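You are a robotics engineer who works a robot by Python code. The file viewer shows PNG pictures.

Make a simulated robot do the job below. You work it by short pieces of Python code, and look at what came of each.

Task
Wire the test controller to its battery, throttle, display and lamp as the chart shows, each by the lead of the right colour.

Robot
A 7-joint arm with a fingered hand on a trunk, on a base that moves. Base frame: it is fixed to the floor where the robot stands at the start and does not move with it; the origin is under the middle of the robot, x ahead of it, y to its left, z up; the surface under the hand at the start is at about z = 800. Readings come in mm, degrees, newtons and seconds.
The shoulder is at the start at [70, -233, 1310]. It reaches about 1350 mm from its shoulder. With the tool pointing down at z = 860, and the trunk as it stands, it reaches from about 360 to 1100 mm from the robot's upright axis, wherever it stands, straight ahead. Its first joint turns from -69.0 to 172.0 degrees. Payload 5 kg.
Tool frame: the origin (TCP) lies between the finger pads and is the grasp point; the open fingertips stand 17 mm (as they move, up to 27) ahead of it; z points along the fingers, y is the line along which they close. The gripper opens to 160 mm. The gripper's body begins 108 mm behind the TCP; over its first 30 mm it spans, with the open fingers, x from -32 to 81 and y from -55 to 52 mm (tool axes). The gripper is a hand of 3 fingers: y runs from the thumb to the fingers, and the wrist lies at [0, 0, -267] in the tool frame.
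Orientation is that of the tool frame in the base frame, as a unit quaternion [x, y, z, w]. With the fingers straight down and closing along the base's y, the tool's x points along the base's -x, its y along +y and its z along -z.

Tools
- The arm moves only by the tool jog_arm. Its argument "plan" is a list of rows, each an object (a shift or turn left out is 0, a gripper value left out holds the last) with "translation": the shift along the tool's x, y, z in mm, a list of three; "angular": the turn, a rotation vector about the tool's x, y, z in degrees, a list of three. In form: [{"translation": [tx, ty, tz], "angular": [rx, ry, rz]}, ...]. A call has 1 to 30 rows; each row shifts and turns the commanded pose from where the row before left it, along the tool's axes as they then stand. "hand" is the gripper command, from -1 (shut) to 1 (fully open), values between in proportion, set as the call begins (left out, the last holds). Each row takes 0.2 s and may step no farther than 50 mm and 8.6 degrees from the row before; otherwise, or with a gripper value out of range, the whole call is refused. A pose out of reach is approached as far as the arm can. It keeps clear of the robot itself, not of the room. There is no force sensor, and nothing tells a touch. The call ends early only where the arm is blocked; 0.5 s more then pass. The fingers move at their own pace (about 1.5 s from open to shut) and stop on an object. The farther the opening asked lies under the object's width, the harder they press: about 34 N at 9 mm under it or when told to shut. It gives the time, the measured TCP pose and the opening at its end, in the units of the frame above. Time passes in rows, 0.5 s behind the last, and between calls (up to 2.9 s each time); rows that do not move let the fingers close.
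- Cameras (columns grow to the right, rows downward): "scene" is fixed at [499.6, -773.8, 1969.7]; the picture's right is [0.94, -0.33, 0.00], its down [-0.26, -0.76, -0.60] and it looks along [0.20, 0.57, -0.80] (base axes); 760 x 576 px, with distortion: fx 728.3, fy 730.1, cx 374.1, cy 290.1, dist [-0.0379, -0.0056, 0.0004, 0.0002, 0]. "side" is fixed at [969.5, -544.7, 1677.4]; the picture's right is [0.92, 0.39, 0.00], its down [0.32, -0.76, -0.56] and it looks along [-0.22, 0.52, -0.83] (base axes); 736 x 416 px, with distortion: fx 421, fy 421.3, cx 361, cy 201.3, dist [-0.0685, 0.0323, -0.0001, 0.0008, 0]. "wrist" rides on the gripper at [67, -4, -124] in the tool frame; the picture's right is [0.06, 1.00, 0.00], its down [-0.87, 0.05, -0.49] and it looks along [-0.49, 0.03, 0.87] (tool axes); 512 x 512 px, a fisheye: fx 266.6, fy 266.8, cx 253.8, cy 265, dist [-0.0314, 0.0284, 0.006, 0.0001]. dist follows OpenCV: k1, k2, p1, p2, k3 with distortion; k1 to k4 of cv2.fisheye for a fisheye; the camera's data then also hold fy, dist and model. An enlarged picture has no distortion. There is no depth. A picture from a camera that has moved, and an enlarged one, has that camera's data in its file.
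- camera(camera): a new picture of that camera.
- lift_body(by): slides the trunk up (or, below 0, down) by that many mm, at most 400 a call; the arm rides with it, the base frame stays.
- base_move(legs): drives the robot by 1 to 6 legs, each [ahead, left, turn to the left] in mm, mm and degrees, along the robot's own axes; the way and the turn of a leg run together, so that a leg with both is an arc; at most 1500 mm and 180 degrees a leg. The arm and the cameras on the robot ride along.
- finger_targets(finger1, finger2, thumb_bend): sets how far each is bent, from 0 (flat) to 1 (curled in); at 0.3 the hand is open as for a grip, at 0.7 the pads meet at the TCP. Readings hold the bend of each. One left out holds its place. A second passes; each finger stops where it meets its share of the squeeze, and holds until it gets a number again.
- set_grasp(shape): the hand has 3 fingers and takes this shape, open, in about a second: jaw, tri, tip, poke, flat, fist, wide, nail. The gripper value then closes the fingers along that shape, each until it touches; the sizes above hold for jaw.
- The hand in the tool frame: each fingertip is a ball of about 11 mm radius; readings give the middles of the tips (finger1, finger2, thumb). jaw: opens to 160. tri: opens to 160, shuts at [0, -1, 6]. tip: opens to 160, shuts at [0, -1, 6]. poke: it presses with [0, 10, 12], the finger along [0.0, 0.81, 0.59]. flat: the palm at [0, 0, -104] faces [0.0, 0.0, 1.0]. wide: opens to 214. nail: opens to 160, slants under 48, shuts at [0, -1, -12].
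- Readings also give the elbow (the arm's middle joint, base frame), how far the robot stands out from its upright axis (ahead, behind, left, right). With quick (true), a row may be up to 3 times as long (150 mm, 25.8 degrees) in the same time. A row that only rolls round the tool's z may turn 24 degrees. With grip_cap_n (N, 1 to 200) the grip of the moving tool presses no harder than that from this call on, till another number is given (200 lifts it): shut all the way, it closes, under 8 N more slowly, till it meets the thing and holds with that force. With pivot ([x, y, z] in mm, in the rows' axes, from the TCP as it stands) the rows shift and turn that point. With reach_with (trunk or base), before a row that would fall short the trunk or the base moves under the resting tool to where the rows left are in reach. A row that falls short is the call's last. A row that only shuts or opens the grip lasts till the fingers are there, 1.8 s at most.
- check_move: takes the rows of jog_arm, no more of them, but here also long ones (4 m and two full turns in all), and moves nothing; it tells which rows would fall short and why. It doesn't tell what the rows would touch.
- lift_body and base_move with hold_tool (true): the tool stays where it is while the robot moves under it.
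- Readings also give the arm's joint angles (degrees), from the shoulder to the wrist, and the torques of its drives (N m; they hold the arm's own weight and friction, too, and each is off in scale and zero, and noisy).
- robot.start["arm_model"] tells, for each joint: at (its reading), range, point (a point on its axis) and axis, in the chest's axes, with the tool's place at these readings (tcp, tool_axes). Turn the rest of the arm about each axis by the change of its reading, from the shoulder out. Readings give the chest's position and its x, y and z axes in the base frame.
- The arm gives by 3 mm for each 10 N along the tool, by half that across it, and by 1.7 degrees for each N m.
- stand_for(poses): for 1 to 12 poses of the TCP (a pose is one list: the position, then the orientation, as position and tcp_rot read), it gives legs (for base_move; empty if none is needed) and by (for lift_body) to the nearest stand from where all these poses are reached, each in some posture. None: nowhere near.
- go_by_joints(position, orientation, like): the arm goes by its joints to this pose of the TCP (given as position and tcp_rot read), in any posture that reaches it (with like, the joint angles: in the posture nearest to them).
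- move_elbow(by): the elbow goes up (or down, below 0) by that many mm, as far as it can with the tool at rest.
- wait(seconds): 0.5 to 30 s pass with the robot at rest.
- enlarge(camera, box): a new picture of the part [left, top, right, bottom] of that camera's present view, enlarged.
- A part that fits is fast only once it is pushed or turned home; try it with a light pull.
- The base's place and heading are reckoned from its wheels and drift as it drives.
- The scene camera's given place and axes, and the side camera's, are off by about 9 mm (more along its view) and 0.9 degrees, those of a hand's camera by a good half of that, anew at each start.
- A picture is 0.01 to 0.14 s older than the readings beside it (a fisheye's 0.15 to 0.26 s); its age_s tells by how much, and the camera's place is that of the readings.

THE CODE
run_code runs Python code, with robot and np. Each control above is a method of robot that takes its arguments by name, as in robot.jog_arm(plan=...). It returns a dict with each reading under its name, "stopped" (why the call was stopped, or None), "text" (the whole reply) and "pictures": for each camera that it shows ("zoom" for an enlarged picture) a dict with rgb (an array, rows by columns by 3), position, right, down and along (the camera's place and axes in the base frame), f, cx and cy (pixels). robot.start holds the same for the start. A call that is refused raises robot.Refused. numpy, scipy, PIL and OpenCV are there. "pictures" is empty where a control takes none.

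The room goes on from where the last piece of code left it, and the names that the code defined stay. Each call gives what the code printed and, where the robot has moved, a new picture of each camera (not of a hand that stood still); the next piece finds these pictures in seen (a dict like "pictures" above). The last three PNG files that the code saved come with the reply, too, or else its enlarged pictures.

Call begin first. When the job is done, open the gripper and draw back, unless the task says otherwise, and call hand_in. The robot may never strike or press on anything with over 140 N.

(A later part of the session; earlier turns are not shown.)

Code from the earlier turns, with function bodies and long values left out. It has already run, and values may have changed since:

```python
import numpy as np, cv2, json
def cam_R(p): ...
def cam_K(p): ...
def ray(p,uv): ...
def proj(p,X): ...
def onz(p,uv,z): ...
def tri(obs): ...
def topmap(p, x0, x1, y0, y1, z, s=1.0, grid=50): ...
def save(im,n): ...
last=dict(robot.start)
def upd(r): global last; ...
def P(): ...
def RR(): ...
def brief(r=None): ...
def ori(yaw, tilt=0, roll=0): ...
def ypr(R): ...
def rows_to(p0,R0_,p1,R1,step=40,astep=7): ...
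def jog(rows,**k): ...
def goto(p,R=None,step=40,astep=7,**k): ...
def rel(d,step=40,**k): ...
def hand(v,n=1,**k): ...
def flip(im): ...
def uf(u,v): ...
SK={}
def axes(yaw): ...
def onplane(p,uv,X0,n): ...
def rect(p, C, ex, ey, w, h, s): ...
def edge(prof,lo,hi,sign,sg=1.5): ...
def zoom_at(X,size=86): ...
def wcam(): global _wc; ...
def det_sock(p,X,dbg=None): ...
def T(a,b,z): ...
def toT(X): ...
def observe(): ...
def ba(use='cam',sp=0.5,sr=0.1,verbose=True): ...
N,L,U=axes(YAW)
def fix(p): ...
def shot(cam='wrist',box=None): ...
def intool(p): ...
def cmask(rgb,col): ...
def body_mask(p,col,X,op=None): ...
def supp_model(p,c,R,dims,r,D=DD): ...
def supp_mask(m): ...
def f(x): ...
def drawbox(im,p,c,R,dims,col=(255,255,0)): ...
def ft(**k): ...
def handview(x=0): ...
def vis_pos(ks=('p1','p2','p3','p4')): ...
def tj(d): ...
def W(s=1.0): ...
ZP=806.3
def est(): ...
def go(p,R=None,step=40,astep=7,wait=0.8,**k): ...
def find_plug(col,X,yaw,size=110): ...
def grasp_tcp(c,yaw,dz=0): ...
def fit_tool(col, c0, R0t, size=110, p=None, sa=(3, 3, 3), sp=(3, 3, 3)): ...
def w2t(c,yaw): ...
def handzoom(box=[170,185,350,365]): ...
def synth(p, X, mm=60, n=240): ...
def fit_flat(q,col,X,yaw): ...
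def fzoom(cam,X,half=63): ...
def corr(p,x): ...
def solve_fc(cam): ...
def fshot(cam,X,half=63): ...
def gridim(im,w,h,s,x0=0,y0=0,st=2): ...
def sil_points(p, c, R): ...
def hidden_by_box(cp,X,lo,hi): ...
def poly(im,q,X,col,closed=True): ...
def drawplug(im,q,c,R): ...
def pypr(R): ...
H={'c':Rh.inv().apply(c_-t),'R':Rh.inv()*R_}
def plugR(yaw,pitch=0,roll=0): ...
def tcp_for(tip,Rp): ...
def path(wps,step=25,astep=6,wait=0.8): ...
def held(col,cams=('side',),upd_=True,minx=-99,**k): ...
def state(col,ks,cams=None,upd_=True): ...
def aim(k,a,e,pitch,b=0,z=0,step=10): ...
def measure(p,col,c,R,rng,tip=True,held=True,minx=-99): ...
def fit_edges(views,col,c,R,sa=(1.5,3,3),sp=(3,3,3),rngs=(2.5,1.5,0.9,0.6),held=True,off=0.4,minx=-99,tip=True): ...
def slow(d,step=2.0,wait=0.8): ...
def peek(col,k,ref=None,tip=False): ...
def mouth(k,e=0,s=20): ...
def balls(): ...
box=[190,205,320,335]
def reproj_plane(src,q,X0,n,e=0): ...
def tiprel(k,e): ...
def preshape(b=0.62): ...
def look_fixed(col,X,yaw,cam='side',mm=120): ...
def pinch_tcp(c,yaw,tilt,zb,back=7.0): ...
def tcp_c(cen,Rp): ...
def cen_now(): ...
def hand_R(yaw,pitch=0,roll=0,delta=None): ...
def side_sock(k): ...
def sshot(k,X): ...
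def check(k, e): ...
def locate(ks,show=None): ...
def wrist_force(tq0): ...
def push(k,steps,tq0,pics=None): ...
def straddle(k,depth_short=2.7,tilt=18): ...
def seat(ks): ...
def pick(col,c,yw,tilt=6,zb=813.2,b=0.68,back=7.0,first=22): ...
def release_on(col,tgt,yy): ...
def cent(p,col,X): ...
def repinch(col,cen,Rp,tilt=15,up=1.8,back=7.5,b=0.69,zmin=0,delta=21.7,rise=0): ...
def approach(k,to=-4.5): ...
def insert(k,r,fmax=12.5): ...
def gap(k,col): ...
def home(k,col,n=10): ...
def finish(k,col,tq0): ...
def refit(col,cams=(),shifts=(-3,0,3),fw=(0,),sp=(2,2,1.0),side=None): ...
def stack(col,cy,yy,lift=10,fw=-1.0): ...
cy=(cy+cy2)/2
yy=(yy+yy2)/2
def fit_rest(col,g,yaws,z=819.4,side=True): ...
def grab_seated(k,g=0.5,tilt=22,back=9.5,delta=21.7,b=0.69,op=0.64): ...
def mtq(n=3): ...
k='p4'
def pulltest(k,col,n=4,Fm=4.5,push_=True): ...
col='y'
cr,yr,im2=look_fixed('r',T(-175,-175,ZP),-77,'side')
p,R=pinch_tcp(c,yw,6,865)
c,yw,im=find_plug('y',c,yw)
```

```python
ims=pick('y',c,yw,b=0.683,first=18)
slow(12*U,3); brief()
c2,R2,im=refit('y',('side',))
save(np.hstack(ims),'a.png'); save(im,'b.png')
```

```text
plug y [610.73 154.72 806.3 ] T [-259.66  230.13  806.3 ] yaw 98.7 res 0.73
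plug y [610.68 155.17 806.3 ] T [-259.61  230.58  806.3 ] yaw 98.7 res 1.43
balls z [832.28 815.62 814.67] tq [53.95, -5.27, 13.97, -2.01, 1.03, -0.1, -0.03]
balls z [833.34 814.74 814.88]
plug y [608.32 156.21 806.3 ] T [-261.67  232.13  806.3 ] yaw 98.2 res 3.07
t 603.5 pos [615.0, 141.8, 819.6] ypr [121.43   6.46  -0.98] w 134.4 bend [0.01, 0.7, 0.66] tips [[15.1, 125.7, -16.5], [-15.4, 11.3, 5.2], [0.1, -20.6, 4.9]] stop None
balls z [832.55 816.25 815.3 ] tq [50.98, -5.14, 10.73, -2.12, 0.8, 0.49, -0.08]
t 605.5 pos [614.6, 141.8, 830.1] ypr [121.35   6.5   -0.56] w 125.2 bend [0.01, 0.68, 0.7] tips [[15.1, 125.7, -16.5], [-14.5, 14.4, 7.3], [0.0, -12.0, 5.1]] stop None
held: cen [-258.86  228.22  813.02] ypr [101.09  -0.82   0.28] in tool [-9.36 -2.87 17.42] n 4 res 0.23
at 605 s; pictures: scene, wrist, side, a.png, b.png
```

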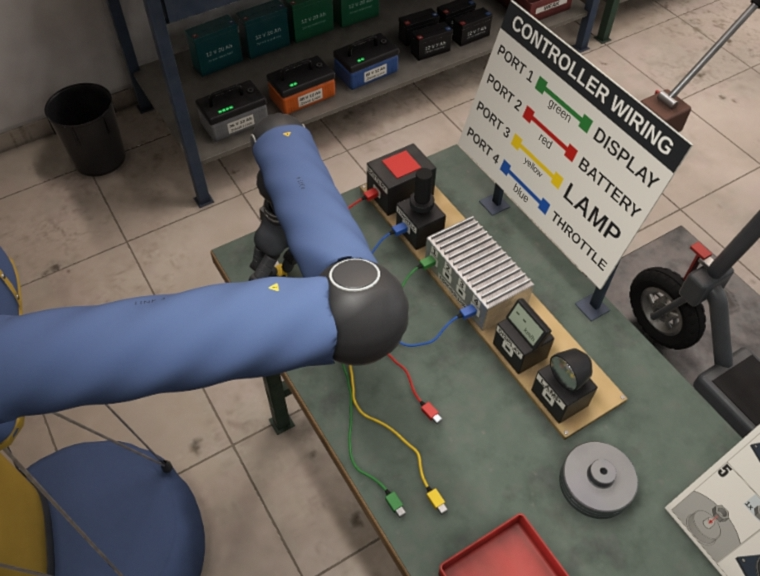

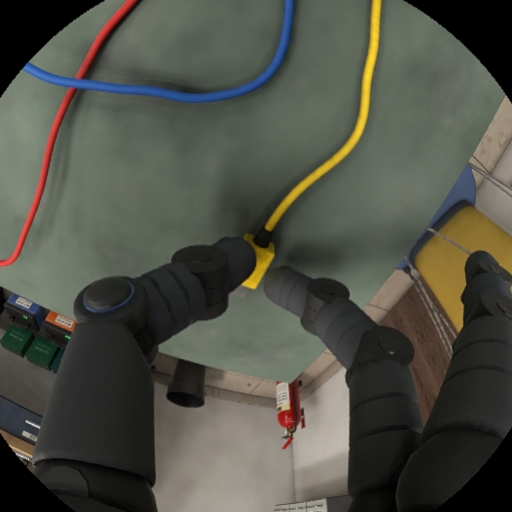

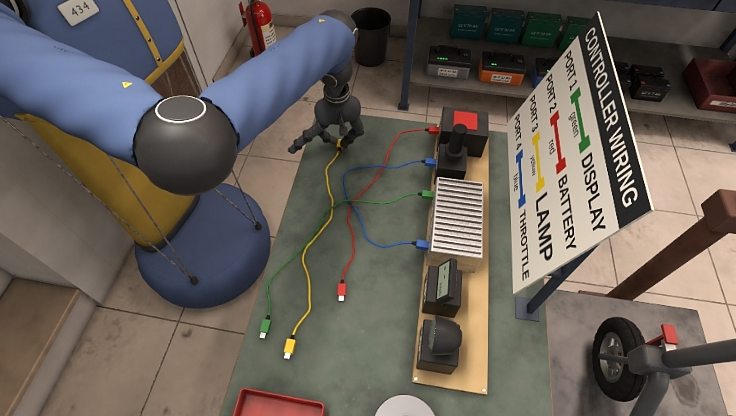

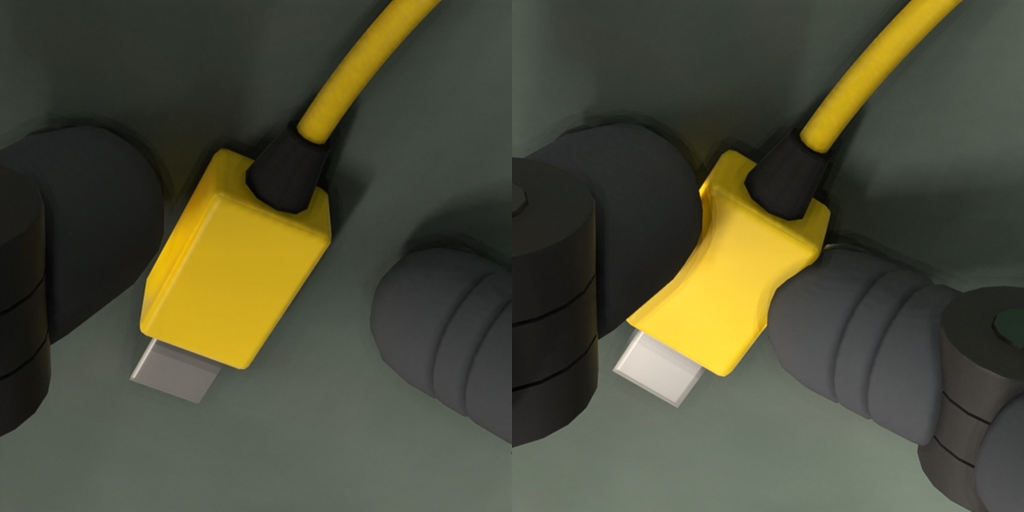

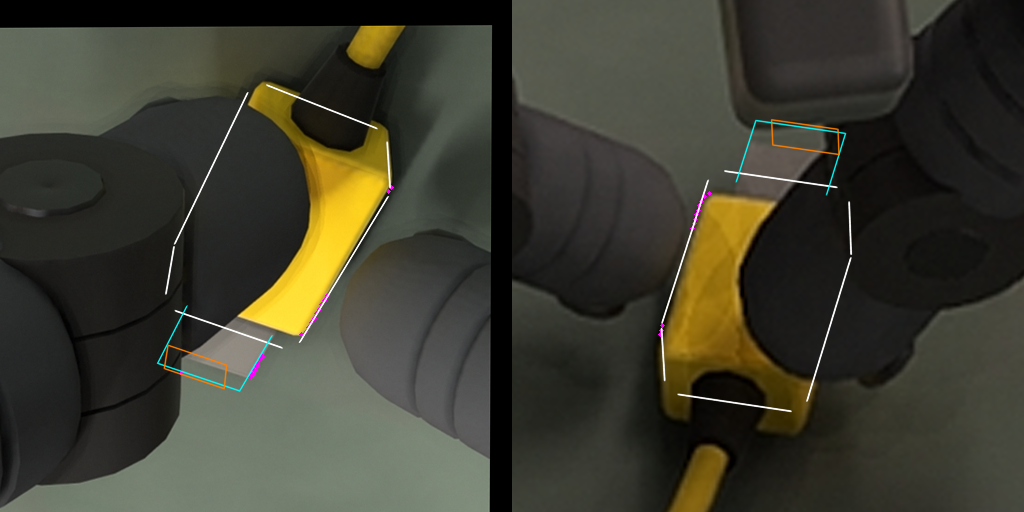

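```python
ft(finger2=0.62,thumb_bend=0.62); slow(8*U,4,0.5)
c,yw,im=find_plug('y',c,yw)
p,R=pinch_tcp(c,yw,6,813.2+4); go(p,R,step=5)
c,yw,im=find_plug('y',c,yw)
ft(finger2=0.645,thumb_bend=0.645); brief()
p,R=pinch_tcp(c,yw,6,813.6); slow(p-est()[0],1.5)
print('balls',plugR(yw).inv().apply(balls()[1:]-c),balls()[1:,2],last['joint torques'])
save(np.hstack([im,shot('wrist',box)['rgb']]),'a.png')
```

```text
plug y [609.55 155.02 806.3 ] T [-260.74  230.69  806.3 ] yaw 101.7 res 0.38
plug y [608.34 155.58 806.3 ] T [-261.79  231.51  806.3 ] yaw 101.3 res 1.41
t 610.3 pos [615.1, 139.4, 824.0] ypr [124.12   6.16  -0.37] w 137.2 bend [0.01, 0.64, 0.64] tips [[15.1, 125.7, -16.5], [-15.6, 22.9, 7.1], [0.1, -24.3, 4.9]] stop None
balls [[ -9.07  23.89   7.91]
 [ -5.4  -24.3    8.73]] [814.21 815.03] [53.49, -4.9, 13.56, -0.16, 0.88, 0.36, -0.16]
at 613 s; pictures: scene, wrist, side, a.png
```

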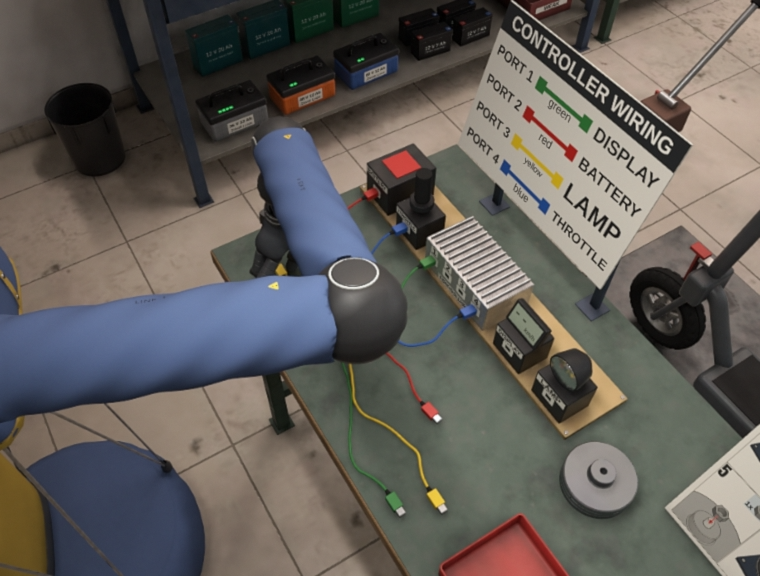

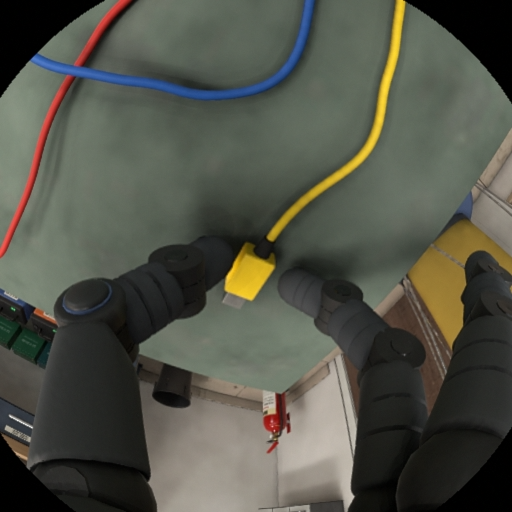

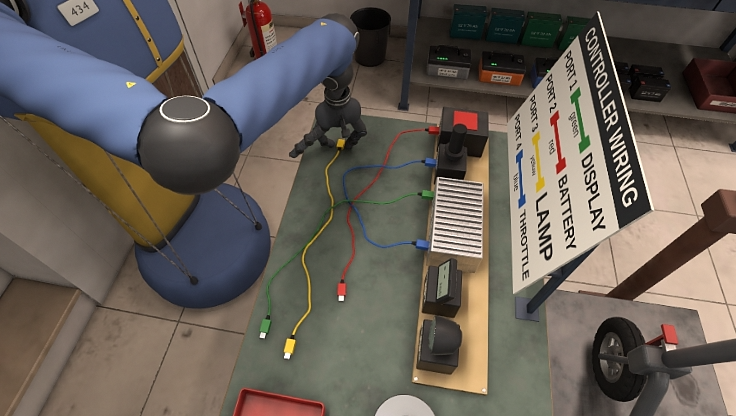

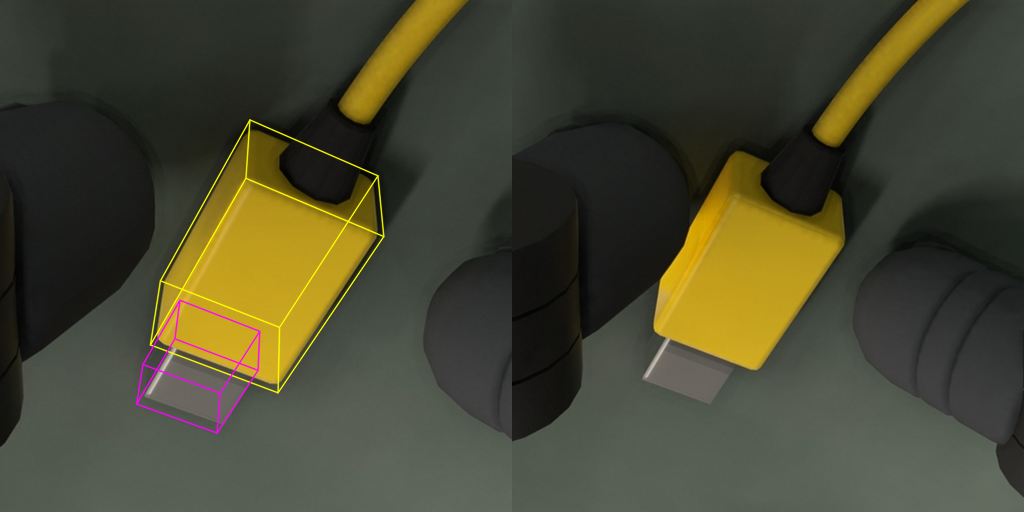

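```python
for i in range(3):
    slow(-0.8*U,1,0.5); tq=mtq(2); print(balls()[1:,2],tq.round(2),last['fingertips'][1:])
```

```text
[814.17 814.22] [51.68 -5.6  11.45 -2.86  0.32  0.58 -0.09] [[-15.3, 23.8, 6.8], [-0.1, -24.2, 5.8]]
[814.87 814.98] [52.71 -4.84 11.82 -3.3   0.4   0.41 -0.12] [[-15.2, 23.5, 5.9], [-0.1, -25.9, 4.8]]
[814.03 815.98] [52.4  -4.47 11.12 -2.74  0.47  0.2  -0.08] [[-15.0, 22.0, 6.5], [0.5, -25.7, 3.3]]
at 619 s; pictures: scene, wrist, side
```

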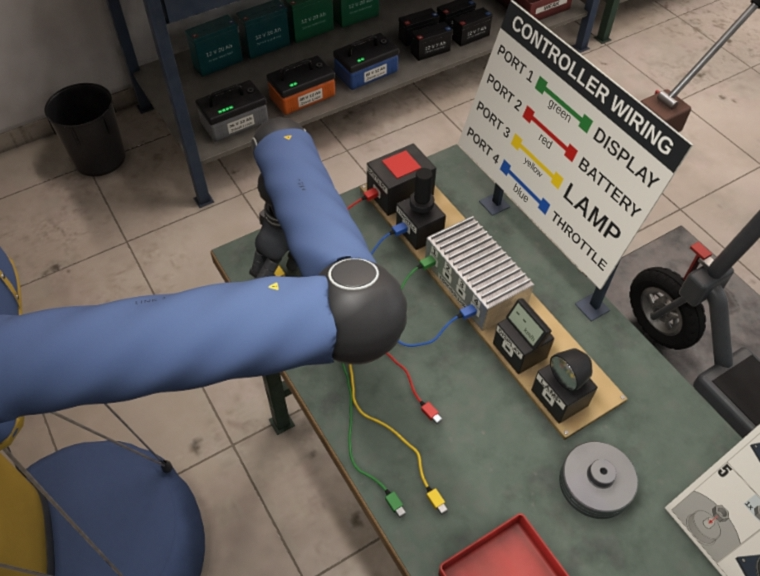

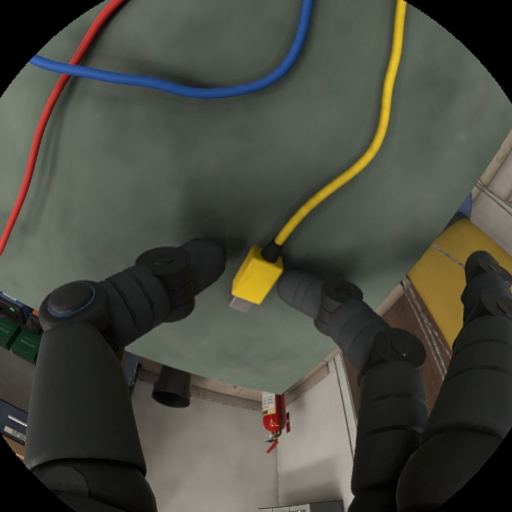

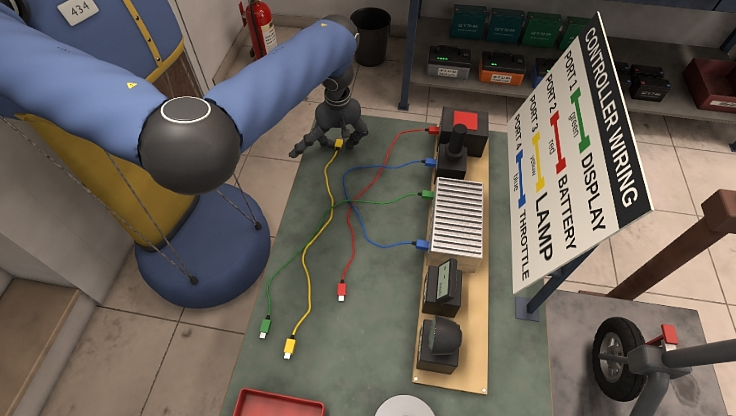

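```python
slow(9*U,3,0.5); ft(finger2=0.63,thumb_bend=0.63); brief()
def fit_table(col,c,yw):
    z=zoom_at(c+5*axes(yw)[0],110)
    c_,R_,x,im,res=fit_edges([z],col,c,plugR(yw),sa=(0.3,0.3,4),sp=(3,3,0.3),held=False); print('edges',toT(c_),pypr(R_),'res %.2f'%res)
    c_[2]=ZP
    return c_,pypr(R_)[0],im
c,yw,im=find_plug('y',c,yw); c,yw,im2=fit_table('y',c,yw)
p,R=pinch_tcp(c,yw,6,813.2+4); go(p,R,step=5)
c,yw,im2=fit_table('y',c,yw)
ft(finger2=0.65,thumb_bend=0.65); brief()
p,R=pinch_tcp(c,yw,6,813.9); slow(p-est()[0],1.5)
print('balls',plugR(yw).inv().apply(balls()[1:]-c),balls()[1:,2],last['joint torques'])
save(np.hstack([im,im2,shot('wrist',box)['rgb']]),'a.png')
```

```text
t 622.0 pos [616.0, 141.1, 824.0] ypr [124.63   6.16  -0.39] w 139.3 bend [0.01, 0.63, 0.63] tips [[15.1, 125.7, -16.5], [-15.0, 23.8, 6.9], [-0.1, -26.8, 5.2]] stop None
plug y [604.75 153.44 806.3 ] T [-265.77  230.24  806.3 ] yaw 101.9 res 0.58
edges [-265.8   230.13  806.38] [102.14   0.06  -0.09] res 0.11
edges [-265.86  230.54  806.4 ] [102.08   0.04  -0.2 ] res 0.15
t 624.5 pos [609.7, 139.8, 821.6] ypr [124.76   6.48  -0.75] w 135.4 bend [0.01, 0.65, 0.65] tips [[15.1, 125.7, -16.5], [-15.2, 20.8, 6.6], [-0.1, -21.9, 5.6]] stop None
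balls [[ -8.82  21.54   8.13]
 [ -6.35 -23.7    8.  ]] [814.43 814.3 ] [55.27, -4.63, 14.27, -2.37, 0.75, 0.13, -0.31]
at 626 s; pictures: scene, wrist, side, a.png
```

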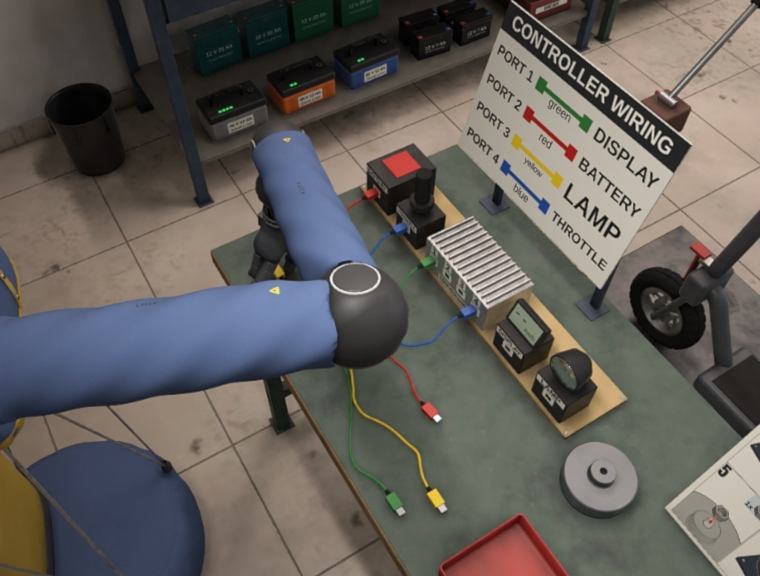

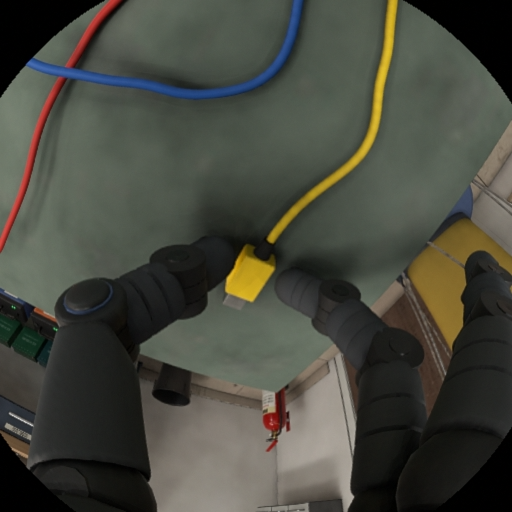

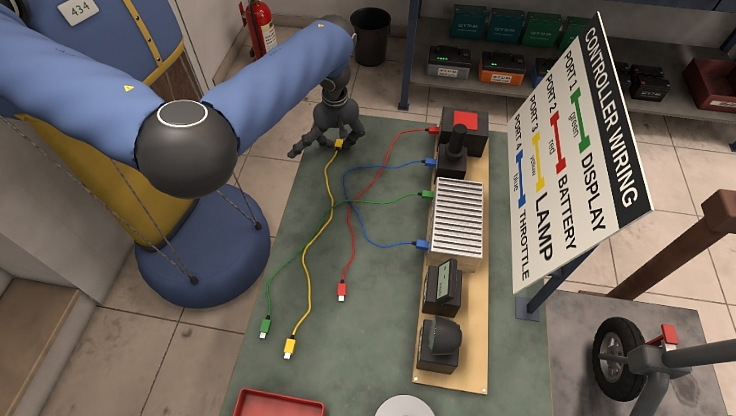

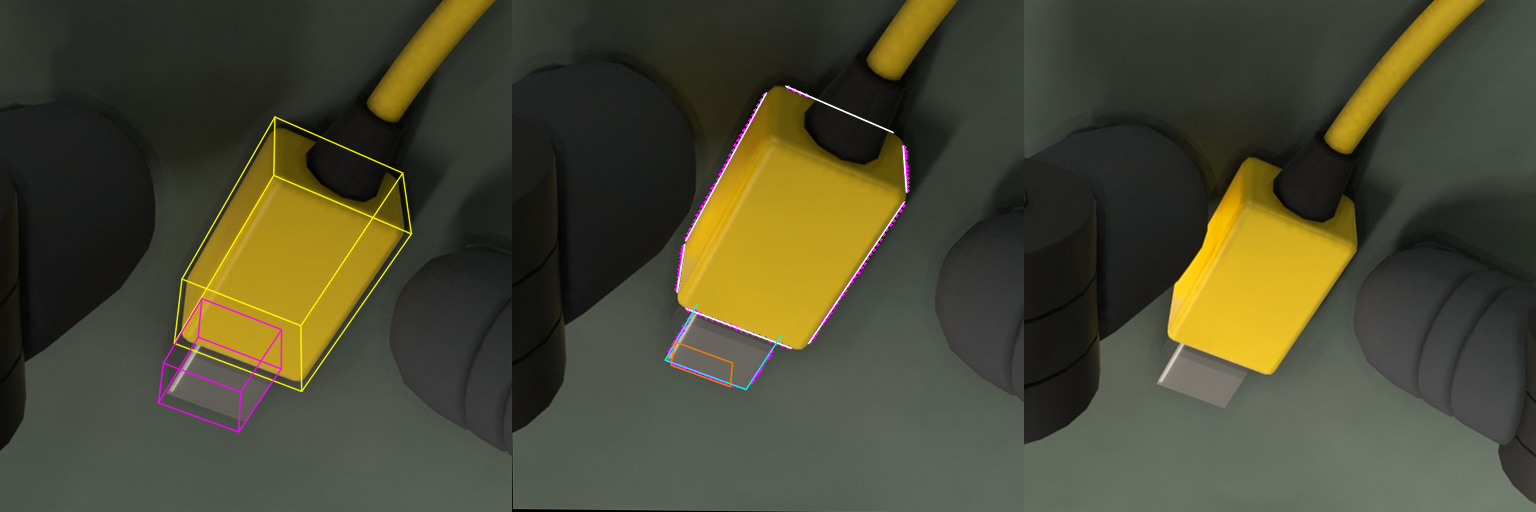

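```python
ft(finger2=0.668,thumb_bend=0.668); brief(); ims=[shot('wrist',box)['rgb']]
ft(finger2=0.683,thumb_bend=0.683); W(0.5); brief(); ims.append(shot('wrist',box)['rgb']); print(balls()[1:,2])
c1,R1=w2t(c,yw); tips=np.array(last['fingertips']); c1[1]=(tips[1,1]+tips[2,1])/2-2.0; H.update(c=c1,R=R1)
slow(10*U,2); brief(); ims.append(shot('wrist',box)['rgb'])
c2,R2,im=refit('y',('side',))
save(np.hstack(ims),'a.png'); save(im,'b.png')
```

```text
t 627.0 pos [611.5, 139.3, 819.0] ypr [124.76   6.48  -0.75] w 133.1 bend [0.01, 0.66, 0.66] tips [[15.1, 125.7, -16.5], [-15.0, 18.8, 6.0], [0.0, -20.1, 4.7]] stop None
t 628.8 pos [611.4, 139.3, 819.0] ypr [124.76   6.48  -0.75] w 129.0 bend [0.01, 0.67, 0.67] tips [[15.1, 125.7, -16.5], [-14.8, 16.1, 6.9], [0.5, -15.9, 3.9]] stop None
[814.15 815.85]
t 630.9 pos [613.0, 138.5, 828.6] ypr [124.76   6.48  -0.75] w 129.0 bend [0.01, 0.67, 0.67] tips [[15.1, 125.7, -16.5], [-14.8, 16.1, 6.9], [0.5, -15.9, 3.9]] stop None
held: cen [-264.83  228.88  817.97] ypr [97.77  0.66 -3.11] in tool [-13.08  -2.09  13.21] n 44 res 0.14
at 631 s; pictures: scene, wrist, side, a.png, b.png
```

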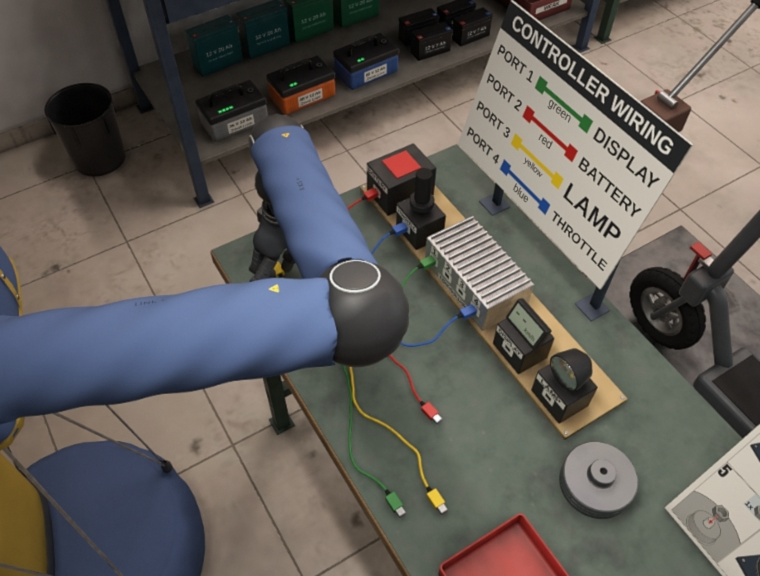

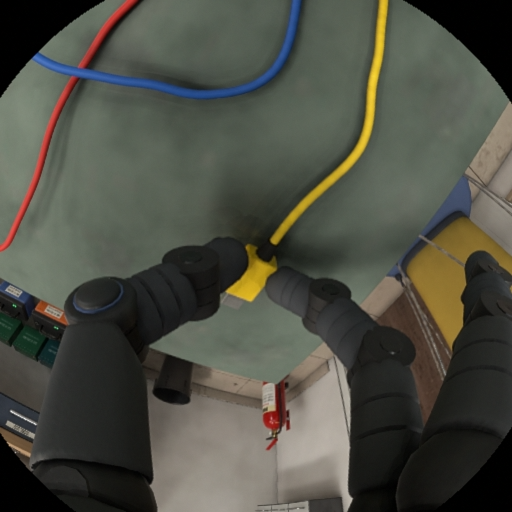

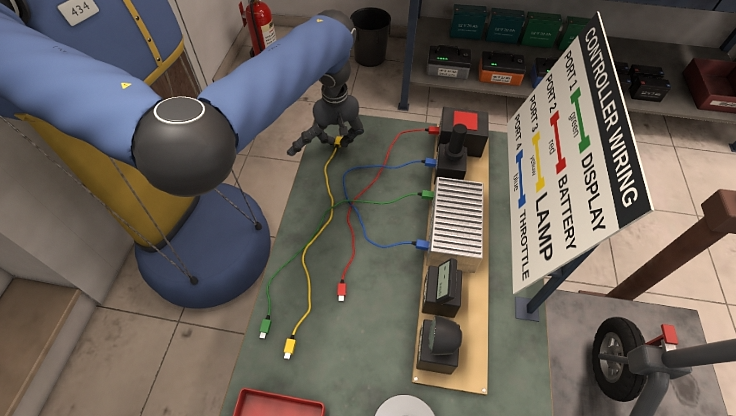

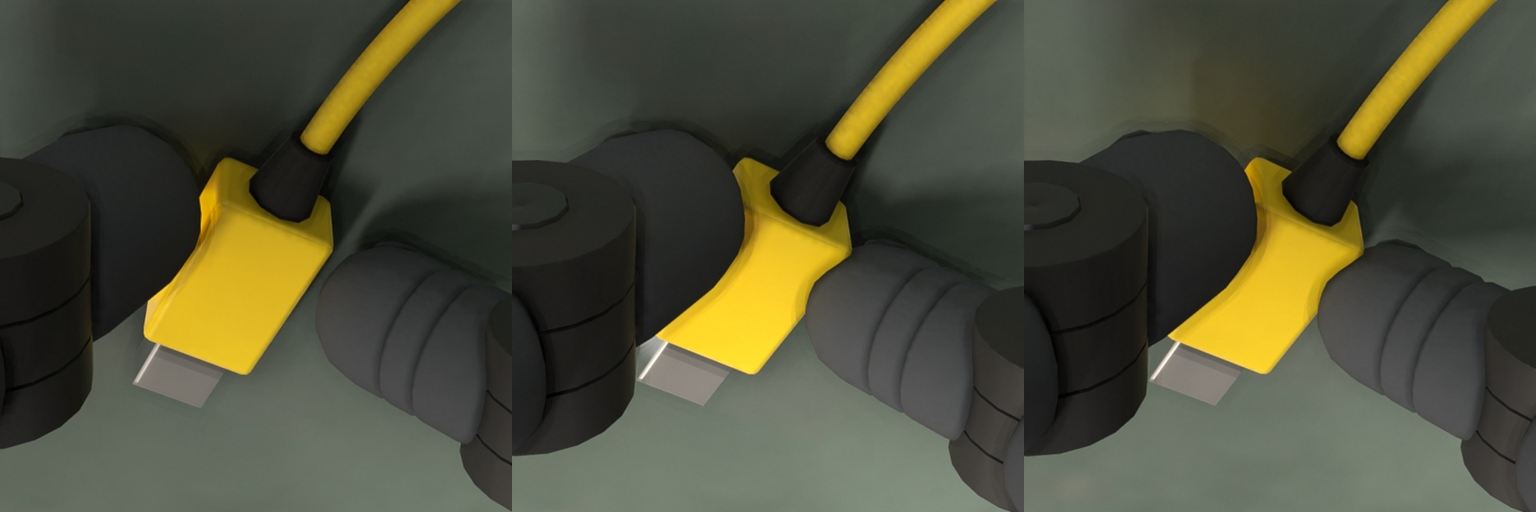

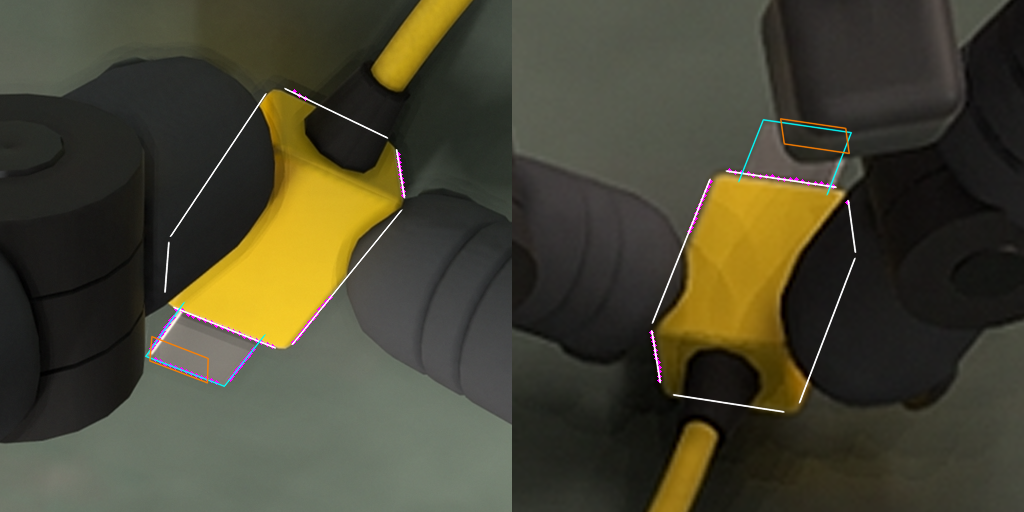

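```python
wps=[tcp_c(T(-255,226,835),plugR(90,0,-3)),tcp_c(T(-215,208,845),plugR(65,0,-3)),tcp_c(T(-165,155,852),plugR(38,0,-3)),tcp_c(T(-135,80,858),plugR(8,0,-3))]
path(wps,step=9,astep=4); brief()
c2,R2,im=refit('y',(),shifts=(0,)); save(im,'b.png')
```

```text
t 637.8 pos [750.3, 30.4, 871.0] ypr [34.97  5.84 -0.52] w 128.7 bend [0.01, 0.67, 0.67] tips [[15.1, 125.7, -16.5], [-14.8, 16.1, 6.9], [0.5, -15.9, 3.9]] stop None
held: cen [-135.9    81.07  858.88] ypr [ 6.9  -0.1  -4.47] in tool [-13.75  -2.23  13.79] n 44 res 0.25
at 638 s; pictures: scene, wrist, side, b.png
```

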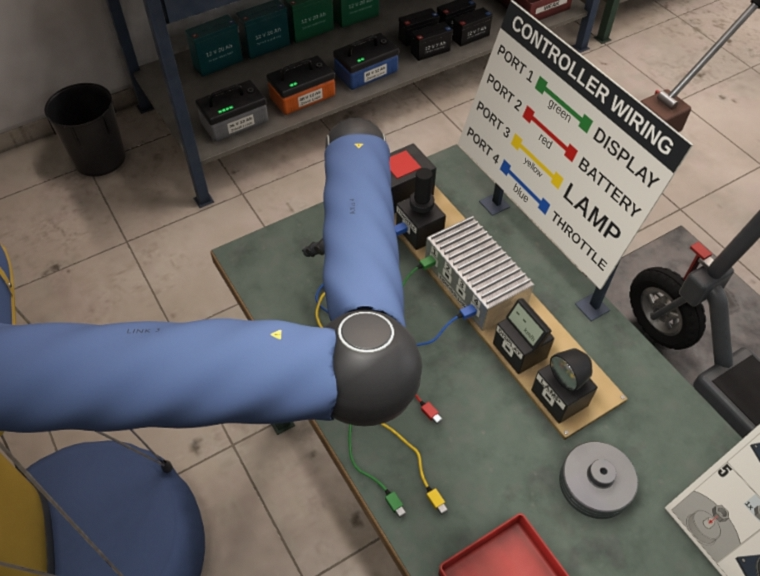

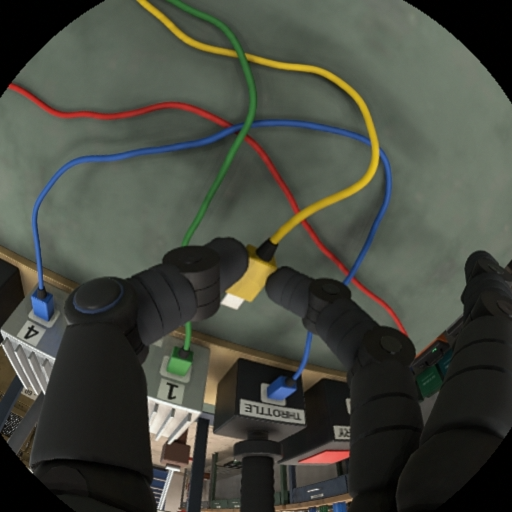

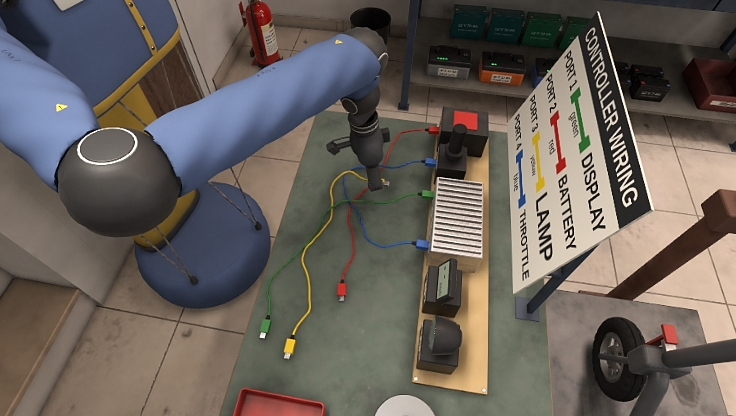

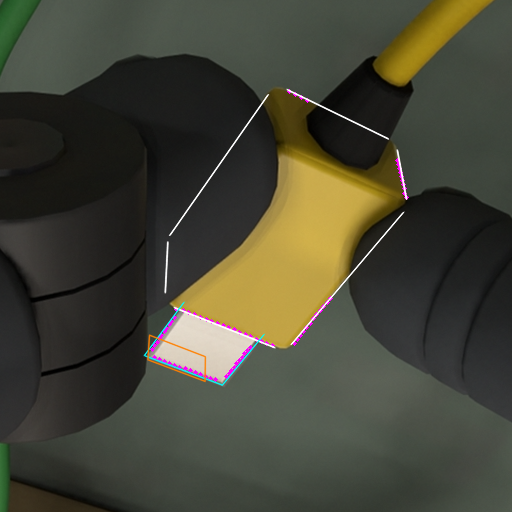

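```python
wps=[tcp_c(T(-130,10,860),plugR(-22,0,-3)),tcp_c(T(-145,-60,856),plugR(-48,0,-3)),tcp_c(T(-168,-125,848),plugR(-64,0,-2))]
path(wps,step=8,astep=4); brief()
c2,R2,im=refit('y',(),shifts=(0,)); save(im,'b.png')
```

```text
t 644.3 pos [769.8, -160.1, 858.7] ypr [-36.43   7.15   1.75] w 129.4 bend [0.01, 0.68, 0.68] tips [[15.1, 125.7, -16.5], [-15.3, 13.8, 5.6], [-0.3, -16.0, 5.0]] stop None
held: cen [-176.96 -127.77  847.46] ypr [-41.2   -0.73  -1.65] in tool [-10.19 -11.18  12.77] n 0 res 0.45
at 644 s; pictures: scene, wrist, side, b.png
```

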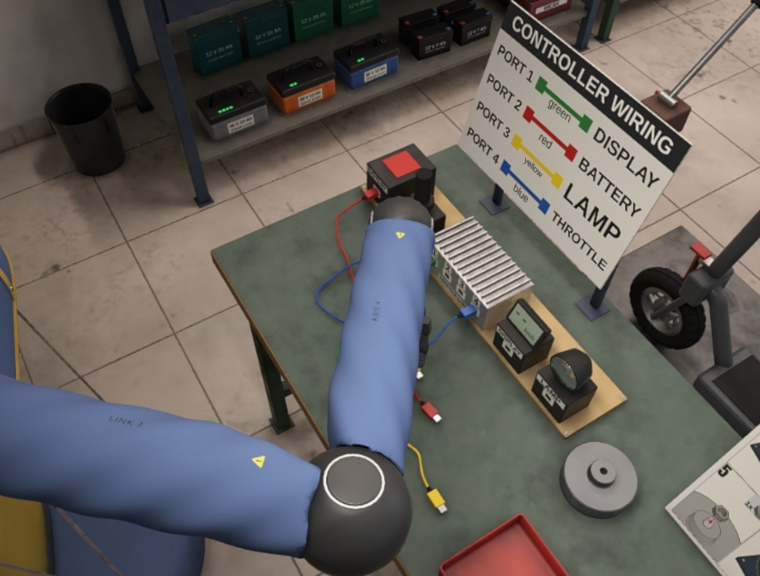

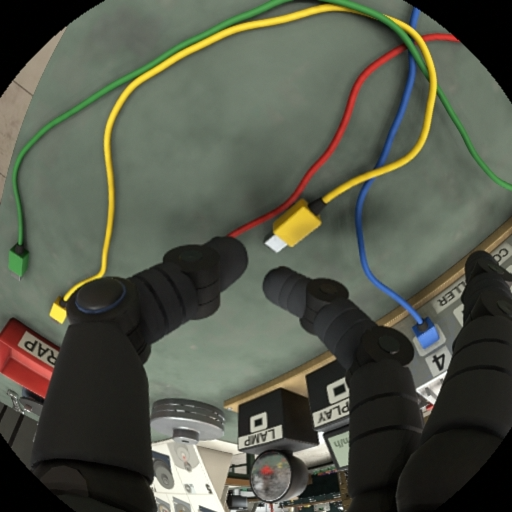

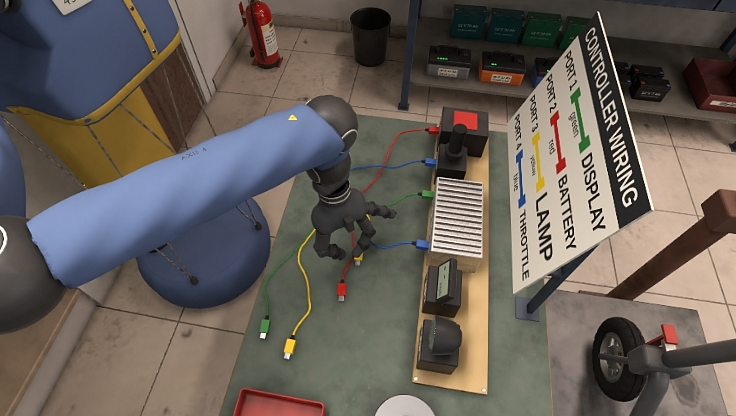

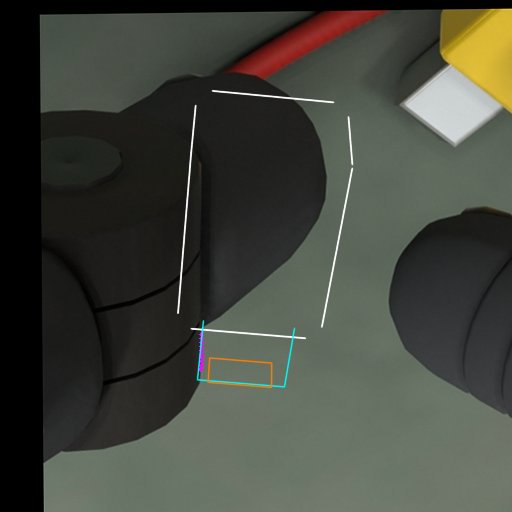

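```python
w=wcam(); X=onz(w,(298,222),ZP); print(toT(X))
c,yw,im=find_plug('y',X,-85)
c,yw,im2=fit_table('y',c,yw)
z=zoom_at(c,220)
ft(finger2=0.63,thumb_bend=0.63)
save(np.hstack([im2,z['rgb']]),'a.png')
```

```text
[-152.16  -94.19  806.3 ]
plug y [ 788.87 -137.98  806.3 ] T [-152.1   -95.19  806.3 ] yaw -76.8 res 1.35
edges [-151.89  -95.28  806.04] [-75.64  -3.85   0.05] res 0.32
at 645 s; pictures: scene, wrist, side, a.png
```

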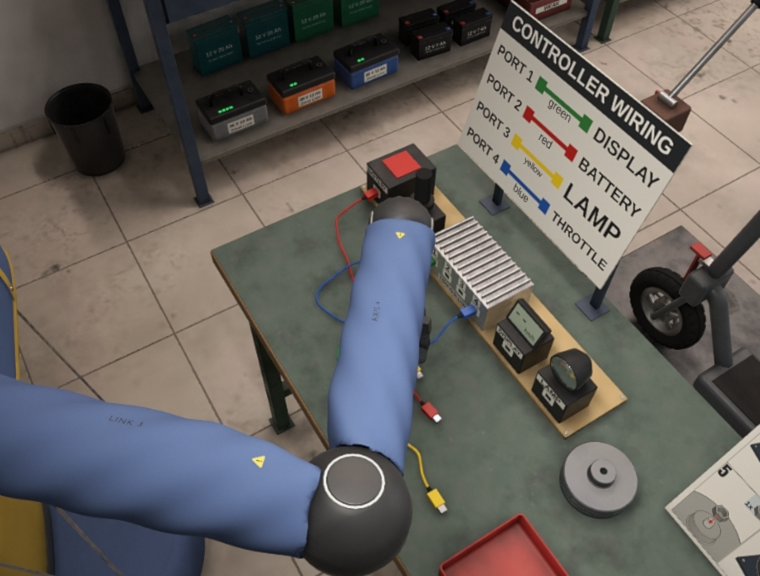

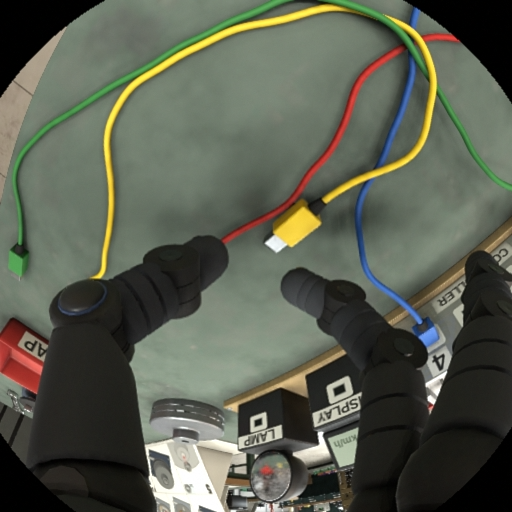

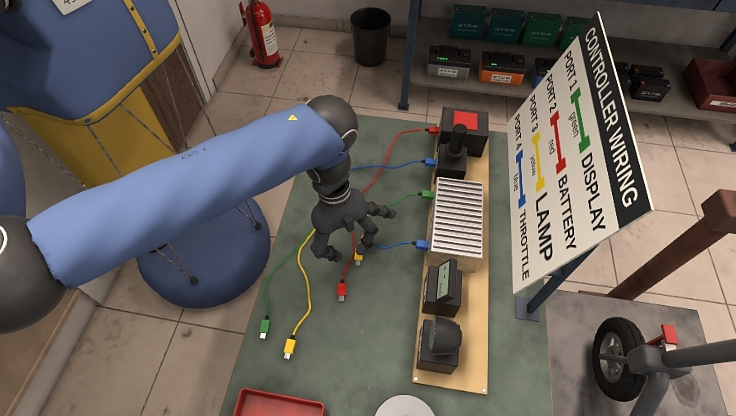

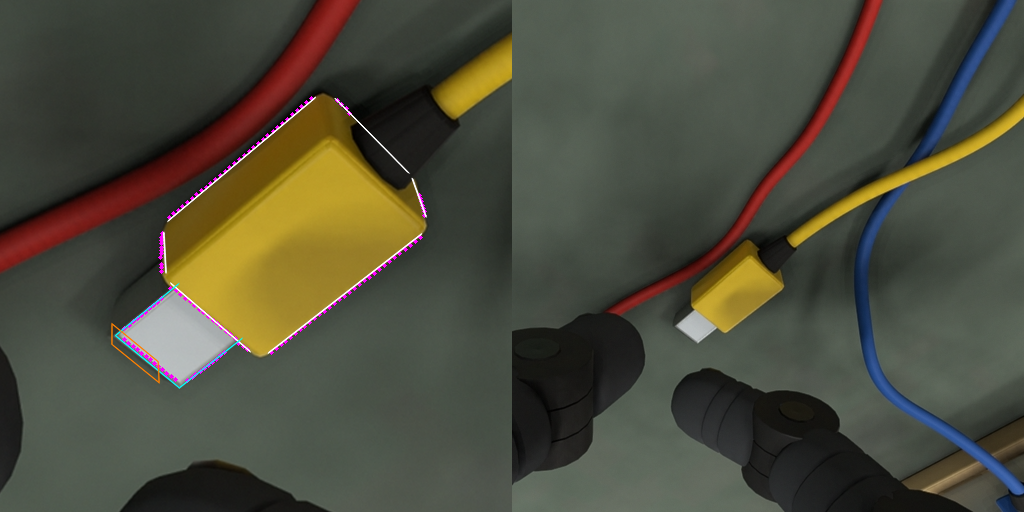

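```python
p,R=pinch_tcp(c,yw,6,840); go(p,R,step=10,astep=4)
c,yw,im=fit_table('y',c,yw); print('f1',toT(balls()[0]))
ft(finger2=0.65,thumb_bend=0.65)
p,R=pinch_tcp(c,yw,6,819.5,back=3); go(p,R,step=4)
print('balls',plugR(yw).inv().apply(balls()[1:]-c),balls()[1:,2],'f1',toT(balls()[0]))
ims=[shot('wrist',box)['rgb']]
f,l=axes(yw)[0],axes(yw)[1]; print(f,l)
slow(16*l+3*f,2); ims.append(shot('wrist',box)['rgb']); brief()
slow(-3*l+12*U,3); ims.append(shot('wrist',box)['rgb'])
save(np.hstack(ims),'a.png')
```

```text
edges [-152.76  -96.39  806.21] [-74.07  -4.64  -0.14] res 0.31
f1 [-47.44 -14.68 859.18]
balls [[ -4.64  21.41  12.67]
 [ -2.33 -23.34  13.4 ]] [818.97 819.7 ] f1 [-49.95 -16.02 837.05]
[ 0.27 -0.96  0.  ] [0.96 0.27 0.  ]
t 653.6 pos [798.7, -129.9, 823.0] ypr [-51.34   6.14  -0.87] w 135.1 bend [0.01, 0.65, 0.65] tips [[15.1, 125.7, -16.5], [-14.8, 20.1, 6.4], [0.2, -22.1, 4.7]] stop None
at 656 s; pictures: scene, wrist, side, a.png
```

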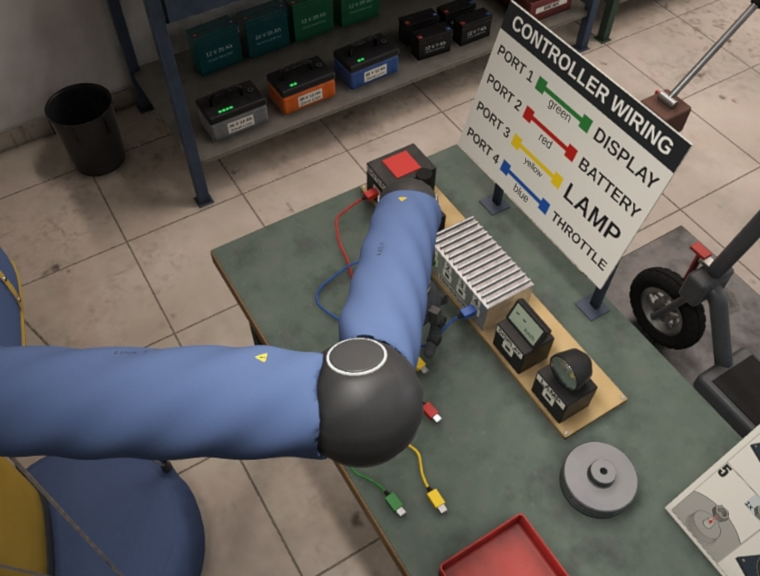

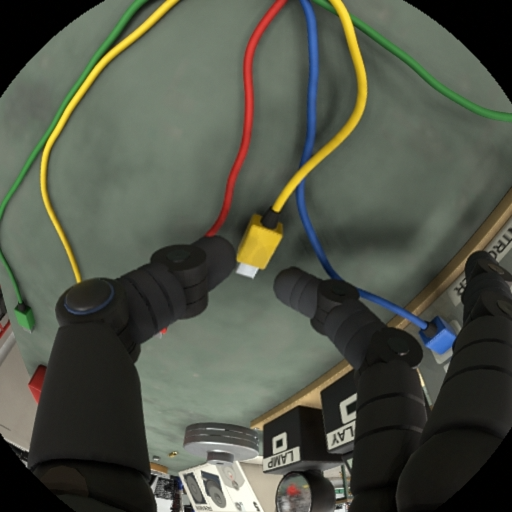

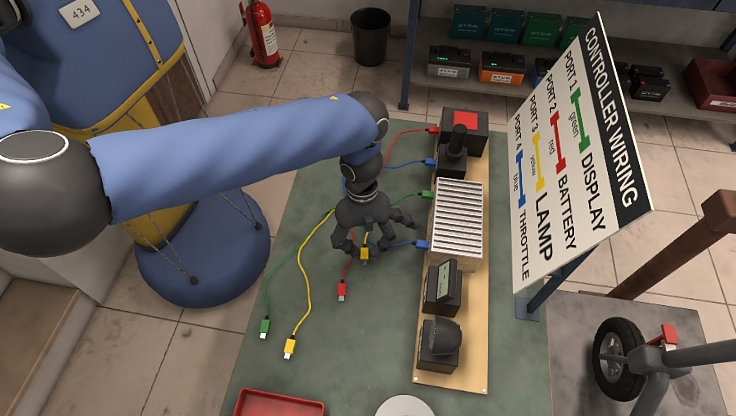

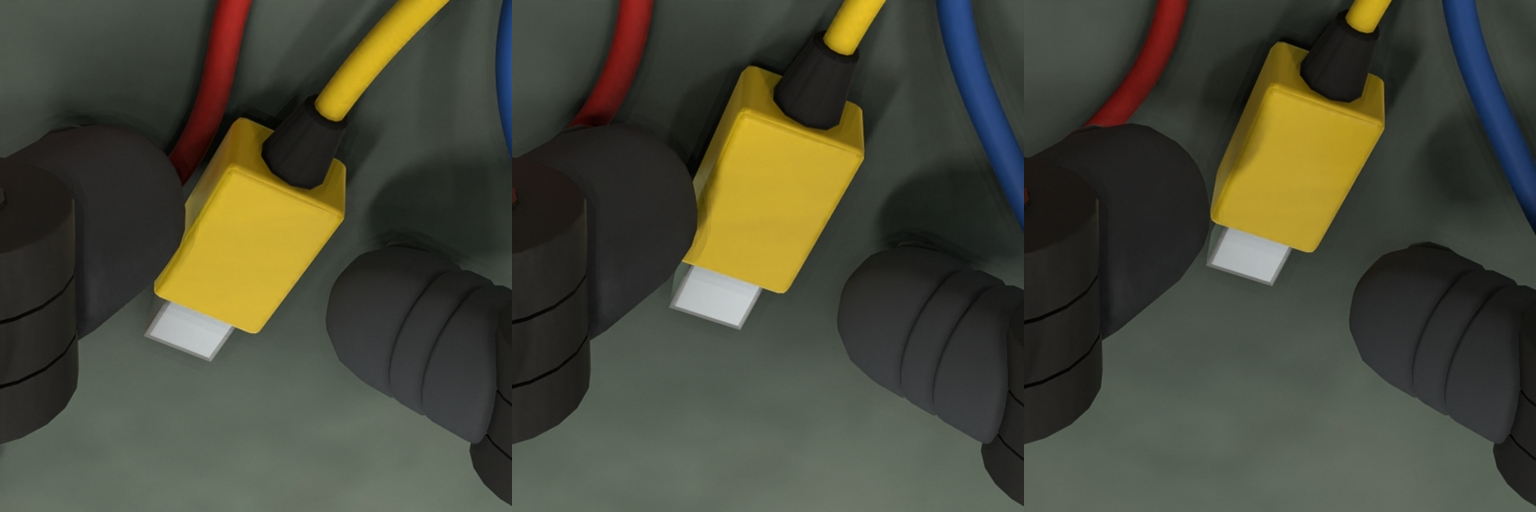

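```python
w=wcam(); X=onz(w,(260,240),ZP); c,yw,im=find_plug('y',X,-65)
z=zoom_at(c+5*axes(yw)[0],110)
c_,R_,x,im,res=fit_edges([z],'y',c+[0,0,1],plugR(yw,-4),sa=(3,3,4),sp=(3,3,1),held=False); print(toT(c_),pypr(R_),res)
try:
    c_,R_,x,im,res=fit_edges([z,fshot('side',c_)],'y',c_,R_,sa=(3,3,3),sp=(2,2,1),held=False,off=0.7); print(toT(c_),pypr(R_),res)
except Exception as ex: print(ex)
save(im,'a.png')
```

```text
plug y [ 800.   -131.16  806.3 ] T [-139.72  -91.05  806.3 ] yaw -69.9 res 1.12
[-139.99  -90.49  807.45] [-68.22  -7.13  -0.88] 0.25737385963218085
[-140.52  -89.57  809.26] [-68.19  -8.19  -3.23] 0.47848182377496784
at 656 s; pictures: a.png
```

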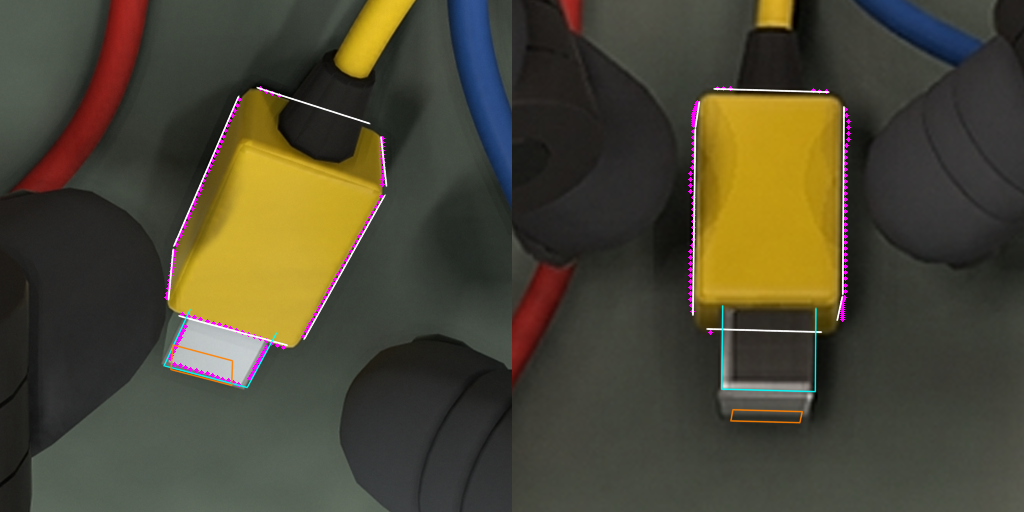

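```python
c=c_.copy(); c[2]=808.3; yw=-68.2; Rp=plugR(yw,-8)
p,R=pinch_tcp(c,yw,8,819,back=8); go(p,R,step=4,astep=3)
z=zoom_at(c+5*axes(yw)[0],110)
c_,R_,x,im,res=fit_edges([z],'y',c,Rp,sa=(2,2,3),sp=(2,2,0.4),held=False); print(toT(c_),pypr(R_),res)
c=c_.copy(); yw=pypr(R_)[0]; Rp=R_
p,R=pinch_tcp(c,yw,8,813.9,back=8); slow(p-est()[0],1.5)
print('balls',Rp.inv().apply(balls()[1:]-c),balls()[1:,2],last['joint torques'],'f1',toT(balls()[0]))
save(np.hstack([im,shot('wrist',box)['rgb']]),'a.png')
```

```text
[-139.17  -85.79  808.82] [-68.75  -2.8   -0.47] 0.24791269564194396
balls [[ -6.76  21.12   6.72]
 [ -4.08 -24.17   6.59]] [815.69 815.79] [56.41, -7.63, 10.79, -5.43, 2.01, 0.02, -0.21] f1 [-45.6    6.8  831.15]
at 660 s; pictures: scene, wrist, side, a.png
```

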